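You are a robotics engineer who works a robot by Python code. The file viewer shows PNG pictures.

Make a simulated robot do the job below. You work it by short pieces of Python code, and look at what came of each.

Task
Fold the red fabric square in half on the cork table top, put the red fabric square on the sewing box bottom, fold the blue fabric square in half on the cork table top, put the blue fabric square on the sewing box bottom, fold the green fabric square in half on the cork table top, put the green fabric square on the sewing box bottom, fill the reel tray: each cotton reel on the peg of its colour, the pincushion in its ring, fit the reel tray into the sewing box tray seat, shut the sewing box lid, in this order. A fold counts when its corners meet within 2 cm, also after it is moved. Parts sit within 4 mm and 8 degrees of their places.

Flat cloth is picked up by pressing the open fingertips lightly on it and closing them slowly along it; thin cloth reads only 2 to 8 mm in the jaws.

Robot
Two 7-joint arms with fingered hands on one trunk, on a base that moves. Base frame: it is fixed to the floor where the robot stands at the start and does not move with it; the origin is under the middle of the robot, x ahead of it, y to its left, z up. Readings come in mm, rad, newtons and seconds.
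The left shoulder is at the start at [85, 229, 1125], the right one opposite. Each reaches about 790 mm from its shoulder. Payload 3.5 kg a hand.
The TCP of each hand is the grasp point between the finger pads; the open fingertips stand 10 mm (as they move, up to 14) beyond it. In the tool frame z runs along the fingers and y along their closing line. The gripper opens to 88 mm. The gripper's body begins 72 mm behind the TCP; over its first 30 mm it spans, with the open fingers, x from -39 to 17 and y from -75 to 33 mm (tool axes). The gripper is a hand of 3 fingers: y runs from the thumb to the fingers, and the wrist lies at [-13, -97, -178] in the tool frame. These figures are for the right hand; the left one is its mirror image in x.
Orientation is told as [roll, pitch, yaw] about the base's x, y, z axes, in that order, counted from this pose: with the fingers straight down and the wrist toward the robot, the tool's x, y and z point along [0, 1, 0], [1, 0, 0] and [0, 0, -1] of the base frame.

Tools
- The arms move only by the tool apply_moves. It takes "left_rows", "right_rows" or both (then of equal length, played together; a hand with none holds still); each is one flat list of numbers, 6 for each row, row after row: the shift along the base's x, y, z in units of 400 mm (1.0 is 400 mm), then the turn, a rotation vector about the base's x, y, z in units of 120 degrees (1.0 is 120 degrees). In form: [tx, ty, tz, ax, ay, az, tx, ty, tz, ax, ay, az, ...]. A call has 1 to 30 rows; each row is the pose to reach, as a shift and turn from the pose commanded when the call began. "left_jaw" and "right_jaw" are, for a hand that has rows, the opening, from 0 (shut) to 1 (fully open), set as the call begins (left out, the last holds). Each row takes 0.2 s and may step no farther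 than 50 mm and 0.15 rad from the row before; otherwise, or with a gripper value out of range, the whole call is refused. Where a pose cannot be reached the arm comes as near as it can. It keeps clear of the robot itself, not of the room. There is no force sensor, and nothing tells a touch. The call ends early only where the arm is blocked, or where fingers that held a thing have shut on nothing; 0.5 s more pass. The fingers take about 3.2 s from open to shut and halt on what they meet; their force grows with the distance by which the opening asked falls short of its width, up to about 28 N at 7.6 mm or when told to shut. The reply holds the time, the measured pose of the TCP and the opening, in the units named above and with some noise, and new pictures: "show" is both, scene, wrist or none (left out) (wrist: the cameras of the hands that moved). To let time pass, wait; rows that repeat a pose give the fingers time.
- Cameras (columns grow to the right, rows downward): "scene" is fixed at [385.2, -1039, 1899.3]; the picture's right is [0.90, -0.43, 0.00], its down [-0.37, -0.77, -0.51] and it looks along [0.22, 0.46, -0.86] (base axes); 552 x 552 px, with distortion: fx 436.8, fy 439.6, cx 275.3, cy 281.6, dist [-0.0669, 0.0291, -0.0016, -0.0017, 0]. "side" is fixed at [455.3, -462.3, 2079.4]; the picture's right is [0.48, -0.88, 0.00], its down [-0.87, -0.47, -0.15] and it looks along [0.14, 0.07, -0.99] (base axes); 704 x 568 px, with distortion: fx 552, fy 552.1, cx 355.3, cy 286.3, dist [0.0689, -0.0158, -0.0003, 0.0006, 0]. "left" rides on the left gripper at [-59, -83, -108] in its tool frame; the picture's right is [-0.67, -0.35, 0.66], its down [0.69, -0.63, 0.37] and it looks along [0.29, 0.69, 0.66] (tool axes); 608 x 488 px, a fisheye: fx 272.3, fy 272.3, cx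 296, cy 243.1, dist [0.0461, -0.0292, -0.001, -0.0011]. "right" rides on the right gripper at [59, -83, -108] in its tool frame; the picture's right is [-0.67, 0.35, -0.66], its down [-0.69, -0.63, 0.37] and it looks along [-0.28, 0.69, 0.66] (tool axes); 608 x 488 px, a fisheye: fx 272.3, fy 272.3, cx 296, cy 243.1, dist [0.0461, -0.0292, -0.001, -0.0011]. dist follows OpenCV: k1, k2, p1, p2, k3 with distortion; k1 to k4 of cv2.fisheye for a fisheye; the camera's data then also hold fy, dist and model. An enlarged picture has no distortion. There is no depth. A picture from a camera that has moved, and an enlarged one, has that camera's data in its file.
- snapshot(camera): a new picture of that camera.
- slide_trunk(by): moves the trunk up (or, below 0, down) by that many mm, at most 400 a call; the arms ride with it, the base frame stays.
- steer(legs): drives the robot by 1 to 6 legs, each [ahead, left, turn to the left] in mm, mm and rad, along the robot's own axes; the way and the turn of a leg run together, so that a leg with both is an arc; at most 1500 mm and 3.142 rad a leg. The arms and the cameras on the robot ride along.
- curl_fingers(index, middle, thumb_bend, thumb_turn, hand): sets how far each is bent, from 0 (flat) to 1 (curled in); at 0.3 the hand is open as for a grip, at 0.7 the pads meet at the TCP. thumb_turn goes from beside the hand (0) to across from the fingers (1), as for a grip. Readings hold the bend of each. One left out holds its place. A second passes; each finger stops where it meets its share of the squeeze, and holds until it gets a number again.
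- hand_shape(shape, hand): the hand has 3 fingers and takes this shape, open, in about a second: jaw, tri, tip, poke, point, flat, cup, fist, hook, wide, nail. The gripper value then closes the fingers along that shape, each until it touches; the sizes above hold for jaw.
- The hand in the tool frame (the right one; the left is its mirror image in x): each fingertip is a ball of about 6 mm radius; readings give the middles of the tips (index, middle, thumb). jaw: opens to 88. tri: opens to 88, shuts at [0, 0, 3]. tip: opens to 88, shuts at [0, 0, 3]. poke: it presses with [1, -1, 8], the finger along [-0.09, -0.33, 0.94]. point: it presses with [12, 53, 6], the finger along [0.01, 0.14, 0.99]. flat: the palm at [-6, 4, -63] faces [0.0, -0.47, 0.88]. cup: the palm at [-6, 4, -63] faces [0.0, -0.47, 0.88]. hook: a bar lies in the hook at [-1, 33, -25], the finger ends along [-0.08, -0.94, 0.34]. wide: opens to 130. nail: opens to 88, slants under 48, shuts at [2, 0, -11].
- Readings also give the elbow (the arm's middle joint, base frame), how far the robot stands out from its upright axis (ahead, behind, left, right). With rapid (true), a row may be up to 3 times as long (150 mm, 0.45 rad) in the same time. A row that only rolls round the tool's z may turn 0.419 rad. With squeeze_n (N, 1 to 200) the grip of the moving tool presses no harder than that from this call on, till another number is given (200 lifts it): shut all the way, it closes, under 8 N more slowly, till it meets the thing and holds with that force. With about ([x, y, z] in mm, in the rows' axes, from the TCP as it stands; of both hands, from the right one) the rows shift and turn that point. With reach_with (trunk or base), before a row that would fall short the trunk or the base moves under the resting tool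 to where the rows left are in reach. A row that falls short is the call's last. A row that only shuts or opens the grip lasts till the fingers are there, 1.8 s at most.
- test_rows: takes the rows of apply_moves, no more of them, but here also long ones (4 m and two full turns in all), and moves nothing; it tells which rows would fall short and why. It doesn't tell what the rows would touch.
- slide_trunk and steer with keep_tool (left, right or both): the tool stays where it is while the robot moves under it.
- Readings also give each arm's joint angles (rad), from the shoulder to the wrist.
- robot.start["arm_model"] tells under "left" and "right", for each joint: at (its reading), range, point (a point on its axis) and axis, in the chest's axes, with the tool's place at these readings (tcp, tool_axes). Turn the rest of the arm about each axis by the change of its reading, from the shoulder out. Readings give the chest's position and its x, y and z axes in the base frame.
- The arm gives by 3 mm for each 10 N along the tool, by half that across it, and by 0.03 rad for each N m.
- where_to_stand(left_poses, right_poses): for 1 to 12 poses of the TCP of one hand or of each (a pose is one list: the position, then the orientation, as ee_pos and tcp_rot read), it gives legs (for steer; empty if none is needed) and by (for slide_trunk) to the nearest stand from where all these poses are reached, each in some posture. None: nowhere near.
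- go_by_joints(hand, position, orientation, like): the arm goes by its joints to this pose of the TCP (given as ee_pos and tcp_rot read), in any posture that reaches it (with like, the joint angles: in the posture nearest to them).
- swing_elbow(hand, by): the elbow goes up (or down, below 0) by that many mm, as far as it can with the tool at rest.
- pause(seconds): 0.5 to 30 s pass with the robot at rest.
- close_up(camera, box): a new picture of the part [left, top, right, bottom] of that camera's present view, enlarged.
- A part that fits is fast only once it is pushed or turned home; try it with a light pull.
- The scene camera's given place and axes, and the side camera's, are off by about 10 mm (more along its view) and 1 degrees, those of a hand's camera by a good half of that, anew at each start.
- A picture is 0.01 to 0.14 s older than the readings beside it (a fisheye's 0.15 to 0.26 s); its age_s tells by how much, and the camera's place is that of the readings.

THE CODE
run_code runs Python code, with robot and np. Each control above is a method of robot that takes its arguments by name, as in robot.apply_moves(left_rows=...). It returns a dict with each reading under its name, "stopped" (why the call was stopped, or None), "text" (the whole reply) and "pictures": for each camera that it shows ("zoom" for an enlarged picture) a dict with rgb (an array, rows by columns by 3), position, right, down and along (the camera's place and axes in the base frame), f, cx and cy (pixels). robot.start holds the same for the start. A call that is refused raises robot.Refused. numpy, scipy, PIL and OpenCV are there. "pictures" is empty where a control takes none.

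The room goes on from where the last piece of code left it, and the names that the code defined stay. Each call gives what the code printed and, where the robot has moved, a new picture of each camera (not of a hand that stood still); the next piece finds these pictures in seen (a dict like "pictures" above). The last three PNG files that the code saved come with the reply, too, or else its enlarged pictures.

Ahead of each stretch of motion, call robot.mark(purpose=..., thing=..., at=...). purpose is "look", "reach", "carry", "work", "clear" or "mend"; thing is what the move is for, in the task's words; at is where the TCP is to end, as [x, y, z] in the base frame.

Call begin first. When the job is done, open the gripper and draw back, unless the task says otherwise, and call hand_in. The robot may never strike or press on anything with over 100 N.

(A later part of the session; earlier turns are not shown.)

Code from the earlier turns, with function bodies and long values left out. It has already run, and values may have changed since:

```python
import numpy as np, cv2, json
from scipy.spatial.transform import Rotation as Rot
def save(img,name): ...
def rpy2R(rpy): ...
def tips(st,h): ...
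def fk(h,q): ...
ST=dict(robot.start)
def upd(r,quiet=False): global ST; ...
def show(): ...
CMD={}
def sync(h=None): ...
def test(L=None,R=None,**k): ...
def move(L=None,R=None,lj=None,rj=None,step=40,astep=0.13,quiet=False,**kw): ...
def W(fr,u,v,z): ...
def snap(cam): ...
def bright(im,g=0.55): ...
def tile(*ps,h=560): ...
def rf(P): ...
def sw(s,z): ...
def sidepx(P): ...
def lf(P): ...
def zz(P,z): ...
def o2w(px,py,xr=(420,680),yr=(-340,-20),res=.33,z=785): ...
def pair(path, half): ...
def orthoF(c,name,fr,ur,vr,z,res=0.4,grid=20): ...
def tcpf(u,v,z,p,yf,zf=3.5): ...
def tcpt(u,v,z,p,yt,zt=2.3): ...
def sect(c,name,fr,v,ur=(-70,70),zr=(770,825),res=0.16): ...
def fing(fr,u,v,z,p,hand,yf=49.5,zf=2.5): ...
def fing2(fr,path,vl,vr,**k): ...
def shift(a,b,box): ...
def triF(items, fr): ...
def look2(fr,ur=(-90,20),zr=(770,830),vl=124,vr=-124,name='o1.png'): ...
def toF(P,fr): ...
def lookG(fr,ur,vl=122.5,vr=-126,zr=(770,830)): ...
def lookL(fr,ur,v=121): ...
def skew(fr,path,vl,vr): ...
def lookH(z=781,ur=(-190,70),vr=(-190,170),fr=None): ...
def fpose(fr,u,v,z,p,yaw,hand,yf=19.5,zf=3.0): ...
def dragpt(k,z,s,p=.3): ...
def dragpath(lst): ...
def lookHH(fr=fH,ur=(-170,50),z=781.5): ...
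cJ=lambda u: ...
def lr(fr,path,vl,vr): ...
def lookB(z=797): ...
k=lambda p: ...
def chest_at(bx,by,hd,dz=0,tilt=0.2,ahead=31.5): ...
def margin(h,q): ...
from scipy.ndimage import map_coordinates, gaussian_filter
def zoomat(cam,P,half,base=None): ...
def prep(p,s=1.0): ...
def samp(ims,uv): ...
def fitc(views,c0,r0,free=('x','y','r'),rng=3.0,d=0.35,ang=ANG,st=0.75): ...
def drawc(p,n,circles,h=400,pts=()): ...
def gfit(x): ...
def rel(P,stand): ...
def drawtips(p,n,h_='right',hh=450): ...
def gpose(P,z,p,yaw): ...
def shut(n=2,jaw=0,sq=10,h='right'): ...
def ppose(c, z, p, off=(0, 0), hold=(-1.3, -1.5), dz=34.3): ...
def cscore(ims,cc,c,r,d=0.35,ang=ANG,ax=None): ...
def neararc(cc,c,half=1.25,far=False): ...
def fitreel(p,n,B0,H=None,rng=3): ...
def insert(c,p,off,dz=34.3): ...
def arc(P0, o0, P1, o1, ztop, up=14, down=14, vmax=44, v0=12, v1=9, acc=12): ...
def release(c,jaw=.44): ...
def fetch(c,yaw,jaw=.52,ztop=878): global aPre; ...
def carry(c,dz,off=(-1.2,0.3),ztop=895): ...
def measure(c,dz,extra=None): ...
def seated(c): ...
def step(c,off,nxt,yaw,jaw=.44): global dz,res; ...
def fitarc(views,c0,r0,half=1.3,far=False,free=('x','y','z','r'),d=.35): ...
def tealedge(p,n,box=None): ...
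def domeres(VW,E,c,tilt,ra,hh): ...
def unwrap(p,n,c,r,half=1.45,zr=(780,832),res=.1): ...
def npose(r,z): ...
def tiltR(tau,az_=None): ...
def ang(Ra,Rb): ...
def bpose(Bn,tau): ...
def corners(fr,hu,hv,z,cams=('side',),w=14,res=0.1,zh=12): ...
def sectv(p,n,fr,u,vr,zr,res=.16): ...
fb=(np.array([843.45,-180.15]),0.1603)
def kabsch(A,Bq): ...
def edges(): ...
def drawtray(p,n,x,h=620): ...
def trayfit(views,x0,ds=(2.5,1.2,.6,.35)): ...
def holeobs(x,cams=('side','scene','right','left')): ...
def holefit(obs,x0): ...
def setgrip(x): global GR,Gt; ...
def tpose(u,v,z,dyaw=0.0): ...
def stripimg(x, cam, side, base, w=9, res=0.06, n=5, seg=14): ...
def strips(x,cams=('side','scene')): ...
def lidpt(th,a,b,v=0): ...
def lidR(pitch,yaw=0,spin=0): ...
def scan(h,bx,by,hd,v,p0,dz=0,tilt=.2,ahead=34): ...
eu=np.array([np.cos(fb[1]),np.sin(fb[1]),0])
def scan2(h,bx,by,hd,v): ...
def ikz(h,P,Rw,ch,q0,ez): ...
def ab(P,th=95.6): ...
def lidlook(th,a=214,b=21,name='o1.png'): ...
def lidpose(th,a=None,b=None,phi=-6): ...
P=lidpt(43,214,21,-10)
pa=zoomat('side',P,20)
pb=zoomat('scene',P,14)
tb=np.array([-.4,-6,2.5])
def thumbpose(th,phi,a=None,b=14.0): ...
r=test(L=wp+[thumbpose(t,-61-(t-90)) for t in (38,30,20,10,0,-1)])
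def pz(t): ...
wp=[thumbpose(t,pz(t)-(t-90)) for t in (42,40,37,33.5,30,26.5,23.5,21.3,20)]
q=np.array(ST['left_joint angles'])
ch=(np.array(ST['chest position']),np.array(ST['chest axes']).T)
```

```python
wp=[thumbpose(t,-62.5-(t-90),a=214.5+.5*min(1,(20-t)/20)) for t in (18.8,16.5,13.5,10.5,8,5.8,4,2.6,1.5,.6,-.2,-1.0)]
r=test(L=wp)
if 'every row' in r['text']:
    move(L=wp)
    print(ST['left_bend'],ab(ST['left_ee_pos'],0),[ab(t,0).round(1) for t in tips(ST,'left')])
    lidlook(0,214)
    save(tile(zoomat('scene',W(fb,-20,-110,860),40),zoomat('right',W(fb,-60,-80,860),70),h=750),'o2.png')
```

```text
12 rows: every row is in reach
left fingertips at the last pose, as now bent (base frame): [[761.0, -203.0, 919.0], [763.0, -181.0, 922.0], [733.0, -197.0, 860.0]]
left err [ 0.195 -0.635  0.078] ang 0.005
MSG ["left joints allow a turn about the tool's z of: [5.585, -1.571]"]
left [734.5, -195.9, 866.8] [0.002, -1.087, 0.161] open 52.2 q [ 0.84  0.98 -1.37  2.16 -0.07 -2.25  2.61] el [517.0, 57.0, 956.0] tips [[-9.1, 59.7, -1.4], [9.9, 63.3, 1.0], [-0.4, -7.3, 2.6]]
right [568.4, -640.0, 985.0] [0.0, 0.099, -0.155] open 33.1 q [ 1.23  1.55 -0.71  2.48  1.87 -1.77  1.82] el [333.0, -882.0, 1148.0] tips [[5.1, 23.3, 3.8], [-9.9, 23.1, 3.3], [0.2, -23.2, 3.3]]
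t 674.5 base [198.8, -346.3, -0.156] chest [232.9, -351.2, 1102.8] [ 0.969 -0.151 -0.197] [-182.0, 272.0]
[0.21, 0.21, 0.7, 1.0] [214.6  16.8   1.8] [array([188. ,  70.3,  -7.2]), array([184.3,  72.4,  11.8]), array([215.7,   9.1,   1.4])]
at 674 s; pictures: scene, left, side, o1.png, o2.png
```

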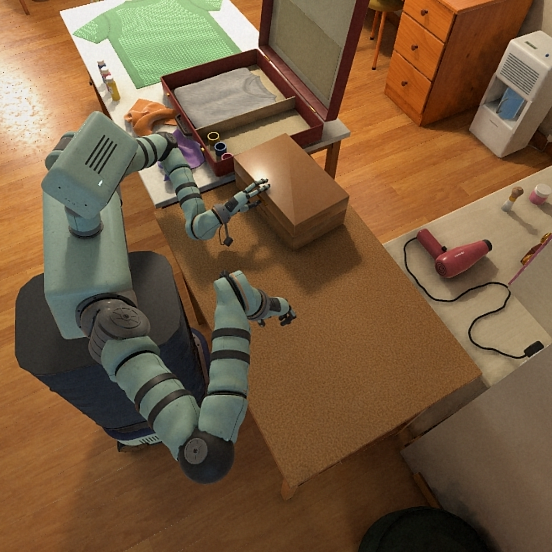

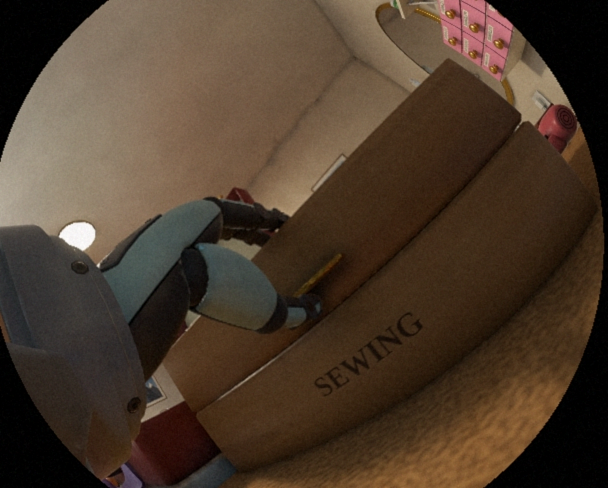

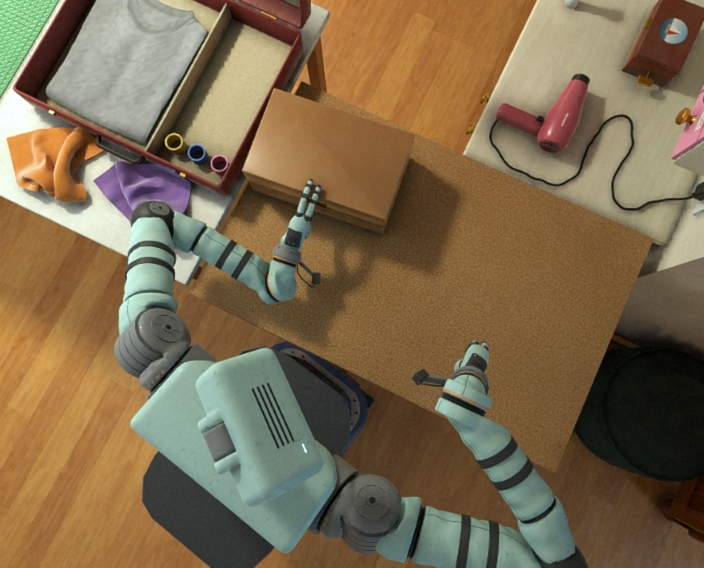

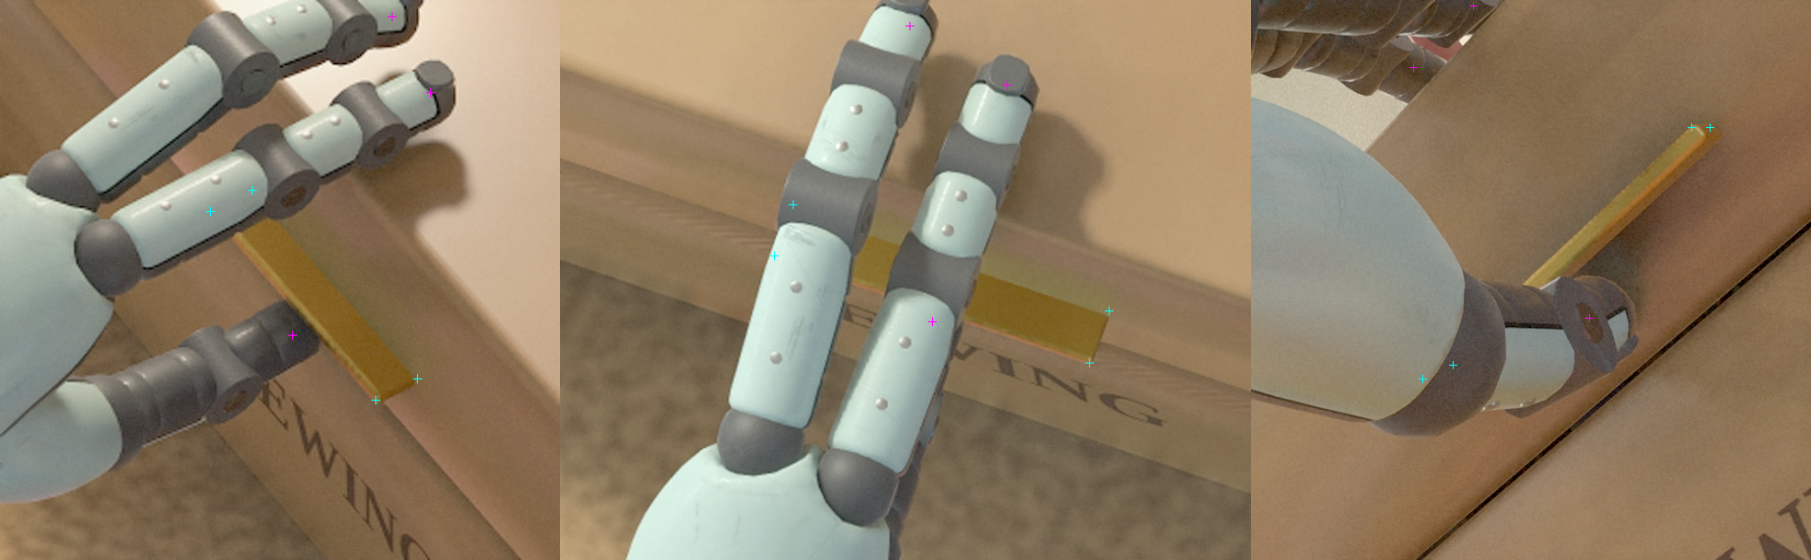

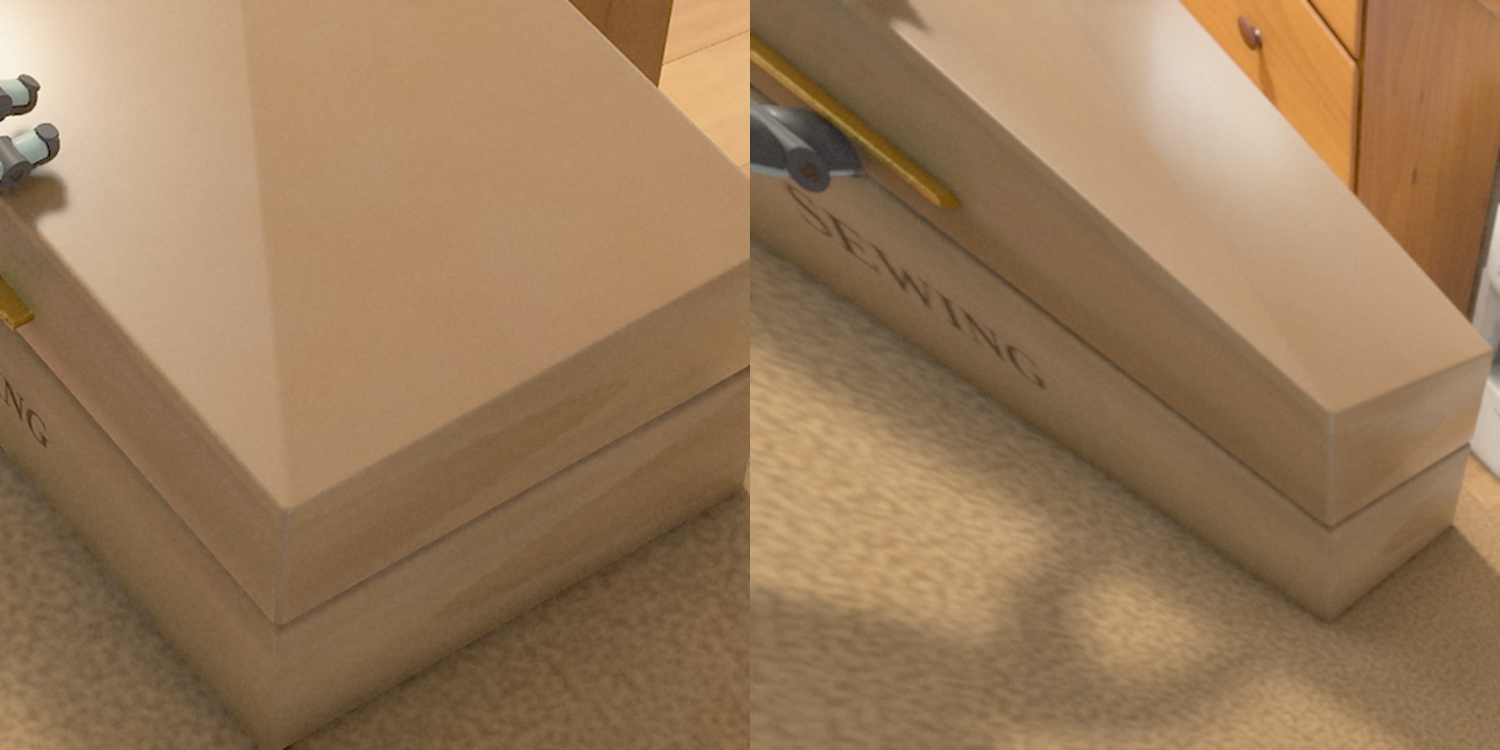

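```python
P0,O0=CMD['left']; Pe=np.array([630,-150,985.]); Oe=rpy2R([0,-.35,.05])
robot.mark(purpose='clear',thing='sewing box lid',at=[float(v) for v in Pe])
w1=[(P0-eu*d+[0,0,z],O0,45) for d,z in ((7,0),(20,1),(36,6),(50,16))]
Ps=w1[-1][0]; rv=(Rot.from_matrix(Oe)*Rot.from_matrix(O0).inv()).as_rotvec()
w2=[(Ps+(Pe-Ps)*f,(Rot.from_rotvec(rv*f)*Rot.from_matrix(O0)).as_matrix(),45) for f in (.1,.24,.4,.56,.72,.86,.96,1)]
r=test(L=w1+w2)
if 'every row' in r['text']:
    move(L=w1,quiet=True)
    move(L=w2,R=[(None,None)]*len(w2),lj=1,rj=1,squeeze_n=200)
    ps=zoomat('scene',W(fb,0,-168,850),45)
    save(sect(ps,'scene',fb,-168,(-125,125),(770,925),res=.17),'o1.png')
    save(corners(fb,103,168,908,('side','scene'),w=16,res=.085,zh=14),'o2.png')
```

```text
12 rows: left hand would fall short: row 7, 8, 9, 10, 11, 12 (row 7: joint 4 at its end (1 is at the shoulder); short by 19.0 mm and 0.105 rad; the last pose is in reach with the trunk moved by 100.0 mm; with reach_with the robot looks for a place from which the rows are in reach)
left fingertips at the last pose, as now bent (base frame): [[686.0, -157.0, 1008.0], [689.0, -138.0, 1006.0], [624.0, -151.0, 981.0]]
at 674 s; pictures: scene, side
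```

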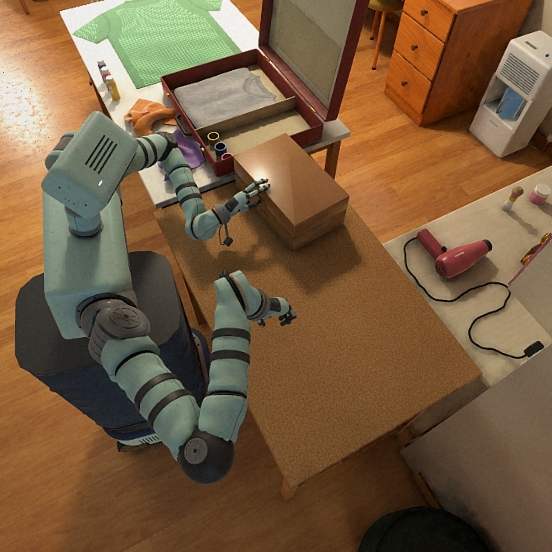

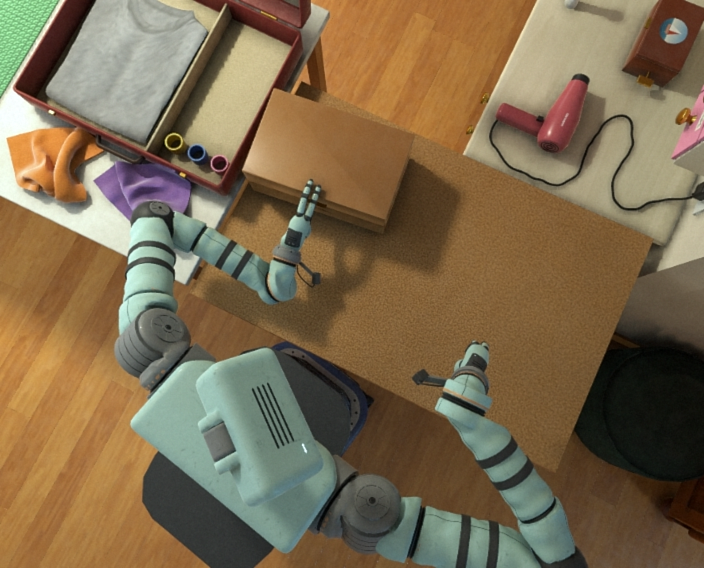

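```python
P0,O0=CMD['left']
w1=[(P0-eu*d+[0,0,z],O0,45) for d,z in ((7,0),(19,1),(31,5),(38,14))]
key=[(695,-203,897,-57,.16),(695,-203,917,-50,.15),(696,-202,937,-43,.13),(696,-201,955,-36,.11),(694,-200,970,-29,.08),(690,-198,982,-22,.05),(683,-196,990,-15,.02),(674,-194,994,-8,-.01),(666,-192,995,-2,-.04),(661,-191,995,2,-.06)]
w2=[(np.array(k[:3],float),rpy2R([0,np.radians(k[3]),k[4]]),45) for k in key]
Pe=w2[-1][0]
r=test(L=w1+w2)
if 'every row' in r['text']:
    robot.mark(purpose='clear',thing='sewing box lid',at=[float(v) for v in Pe])
    move(L=w1,quiet=True)
    move(L=w2,R=[(None,None)]*len(w2),lj=1,rj=1,squeeze_n=200)
    ps=zoomat('scene',W(fb,0,-168,850),45)
    save(sect(ps,'scene',fb,-168,(-125,125),(770,925),res=.17),'o1.png')
    save(corners(fb,103,168,908,('side','scene'),w=16,res=.085,zh=14),'o2.png')
```

```text
14 rows: left hand would fall short: row 7, 8, 9, 10, 11, 12, 13, 14 (row 7: joint 4 at its end (1 is at the shoulder); short by 9.0 mm and 0.052 rad; another posture of the arm reaches the last pose; with reach_with the robot looks for a place from which the rows are in reach)
left fingertips at the last pose, as now bent (base frame): [[720.0, -205.0, 995.0], [724.0, -186.0, 992.0], [654.0, -192.0, 993.0]]
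at 674 s; pictures: scene, side
```

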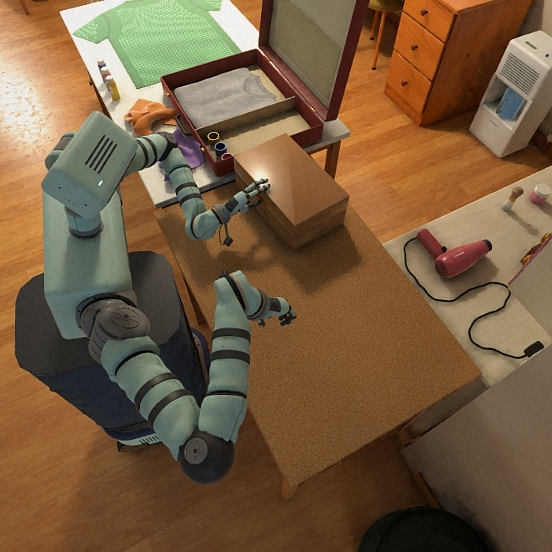

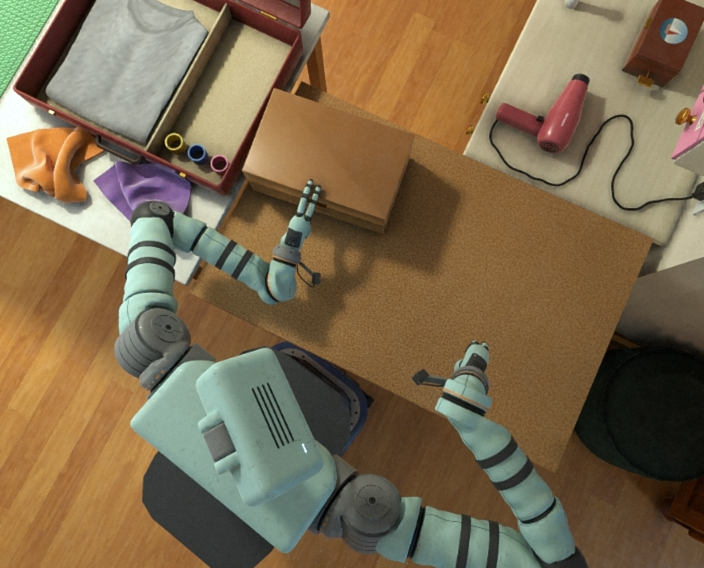

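```python
P0,O0=CMD['left']
w1=[(P0-eu*d+[0,0,z],O0,45) for d,z in ((7,0),(19,1),(31,4))]
w2=[(P0-eu*d+[0,-y,z],O0,45) for d,y,z in ((39,2,8),(45,6,12),(49,10,15),(52,14,17),(54,17,18))]
r=test(L=w1+w2)
if 'every row' in r['text']:
    hd=ST['robot x, y, heading'][2]
    robot.mark(purpose='clear',thing='sewing box lid',at=[float(v) for v in w2[-1][0]-130*np.array([np.cos(hd),np.sin(hd),0])])
    move(L=w1,quiet=True)
    move(L=w2,R=[(None,None)]*len(w2),lj=1,rj=1,squeeze_n=200,quiet=True)
    r=upd(robot.steer(legs=[[-130.,0.,0.]]),quiet=True); print(r['stopped']); sync(); show()
    ps=zoomat('scene',W(fb,0,-168,850),45)
    save(sect(ps,'scene',fb,-168,(-125,125),(770,925),res=.17),'o1.png')
    save(corners(fb,103,168,908,('side','scene'),w=16,res=.085,zh=14),'o2.png')
```

```text
8 rows: every row is in reach
left fingertips at the last pose, as now bent (base frame): [[708.0, -227.0, 939.0], [709.0, -207.0, 940.0], [680.0, -222.0, 878.0]]
left err [ 0.298 -0.087  0.478] ang 0.005
MSG ["left joints allow a turn about the tool's z of: [5.585, -1.571]"]
left err [ 0.503 -1.316 -0.322] ang 0.005
right err [ 0.2 -1.1 -0.4] ang 0.002
MSG ["left joints allow a turn about the tool's z of: [1.396, -1.396]", "right joints allow a turn about the tool's z of: [0.698, -1.92]"]
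None
left [553.7, -202.3, 884.2] [0.003, -1.087, 0.159] open 79.6 q [ 0.72  0.87 -1.31  2.3  -0.14 -2.38  2.47] el [369.0, 63.0, 919.0] tips [[-4.9, 49.0, 2.7], [9.9, 50.0, 2.4], [0.1, -50.1, 0.8]]
right [439.9, -620.6, 984.7] [0.0, 0.101, -0.157] open 81.5 q [ 1.23  1.55 -0.71  2.47  1.87 -1.77  1.82] el [204.0, -862.0, 1148.0] tips [[4.9, 50.1, 2.8], [-9.8, 49.3, 3.5], [-0.4, -50.3, 0.8]]
t 679.0 base [71.2, -326.4, -0.156] chest [104.3, -331.3, 1102.9] [ 0.968 -0.152 -0.197] [-182.0, 272.0]
at 683 s; pictures: scene, right, left, side, o1.png, o2.png
```

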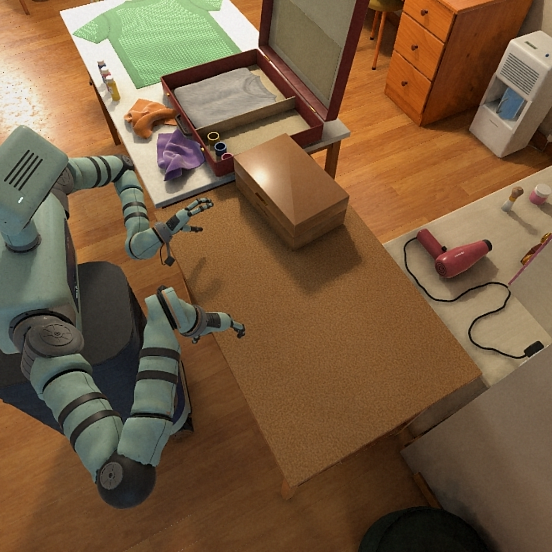

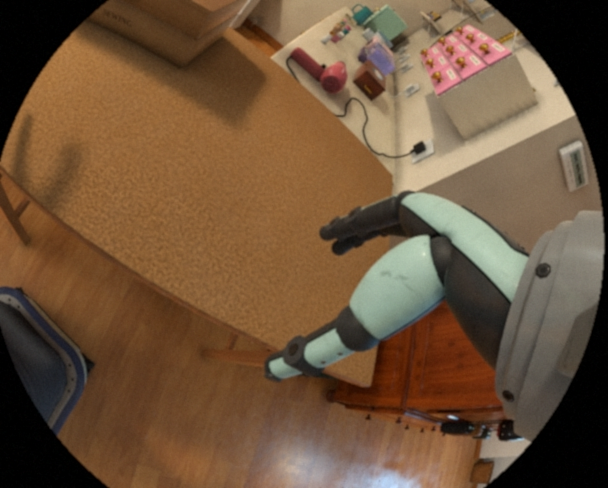

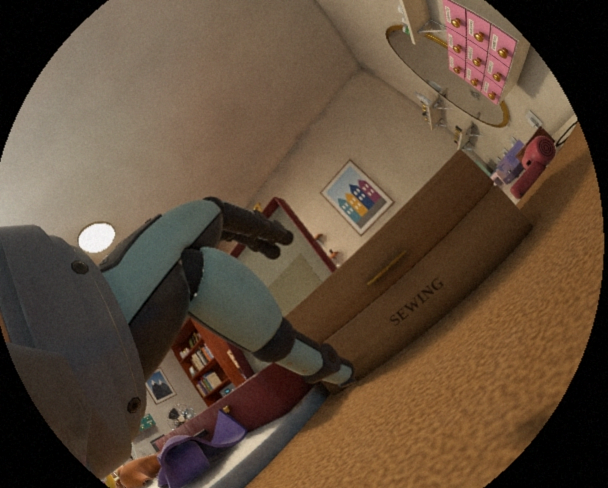

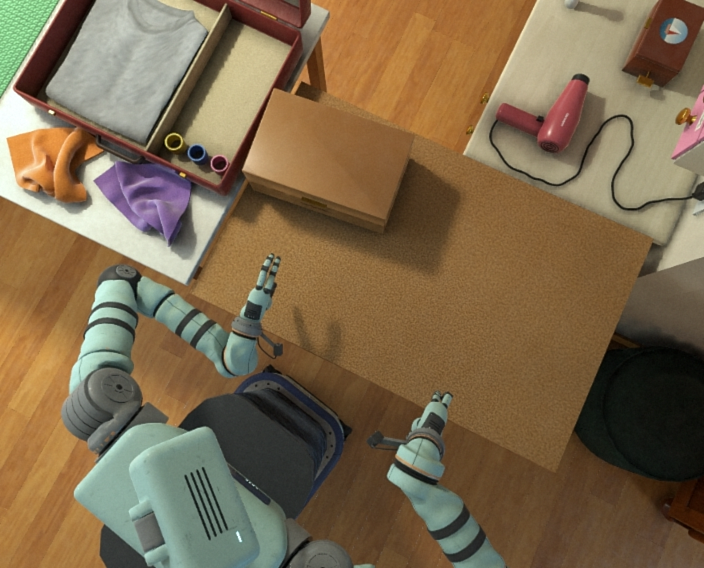

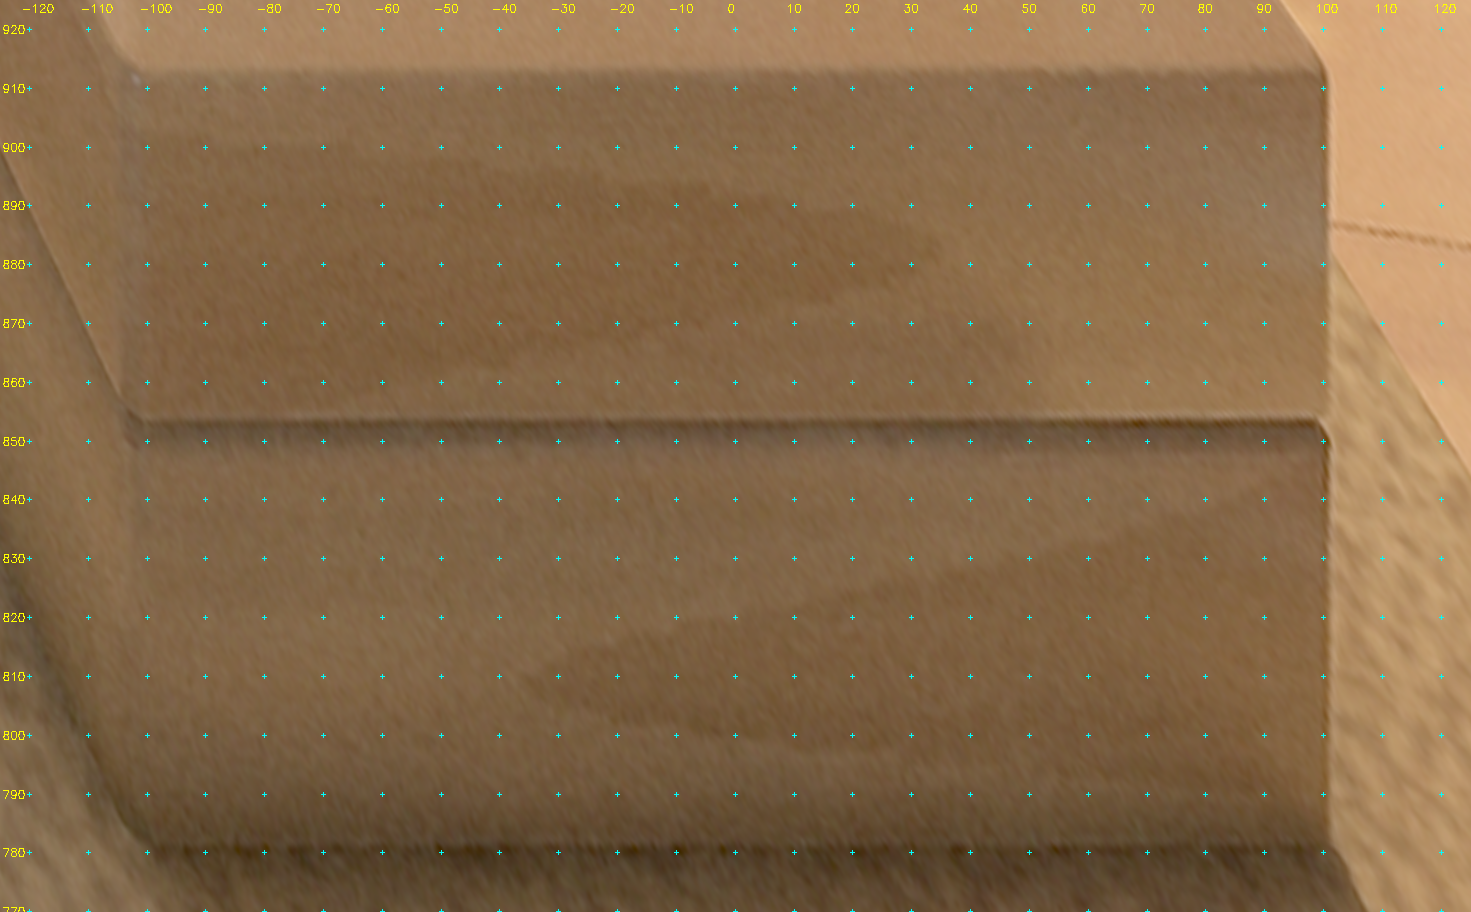

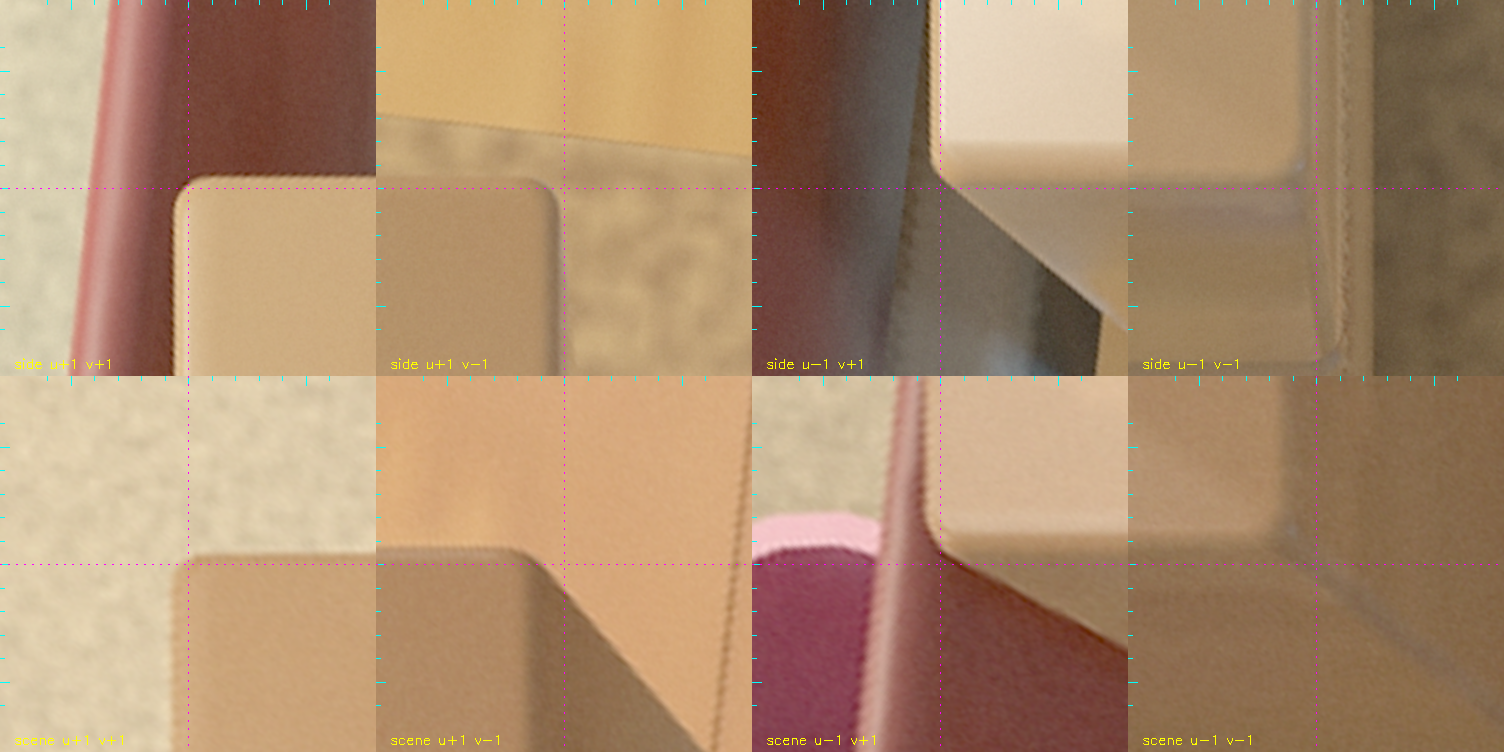

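```python
sp=robot.start['pictures']; print(list(sp))
ims=[]
for c in ('scene','side'):
    if c in sp:
        a=sp[c]['rgb']; b=snap(c)['rgb']; d=np.clip(np.abs(gaussian_filter(a.astype(float),(1,1,0))-gaussian_filter(b.astype(float),(1,1,0)))*3,0,255).astype(np.uint8)
        save(np.hstack([a,b,d]),'cmp_%s.png'%c)
```

```text
['scene', 'right', 'left', 'side']
at 686 s; pictures: cmp_scene.png
```

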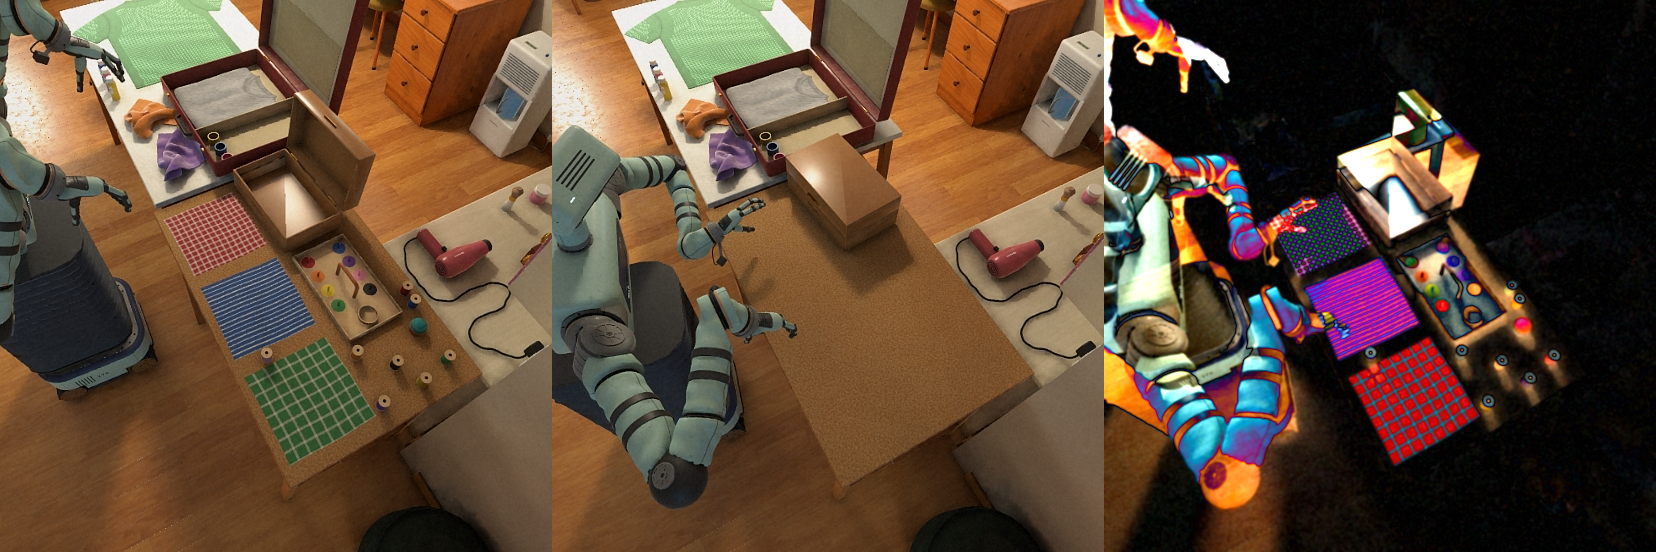

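Request:
hand_in()

```text
Handed in.
```

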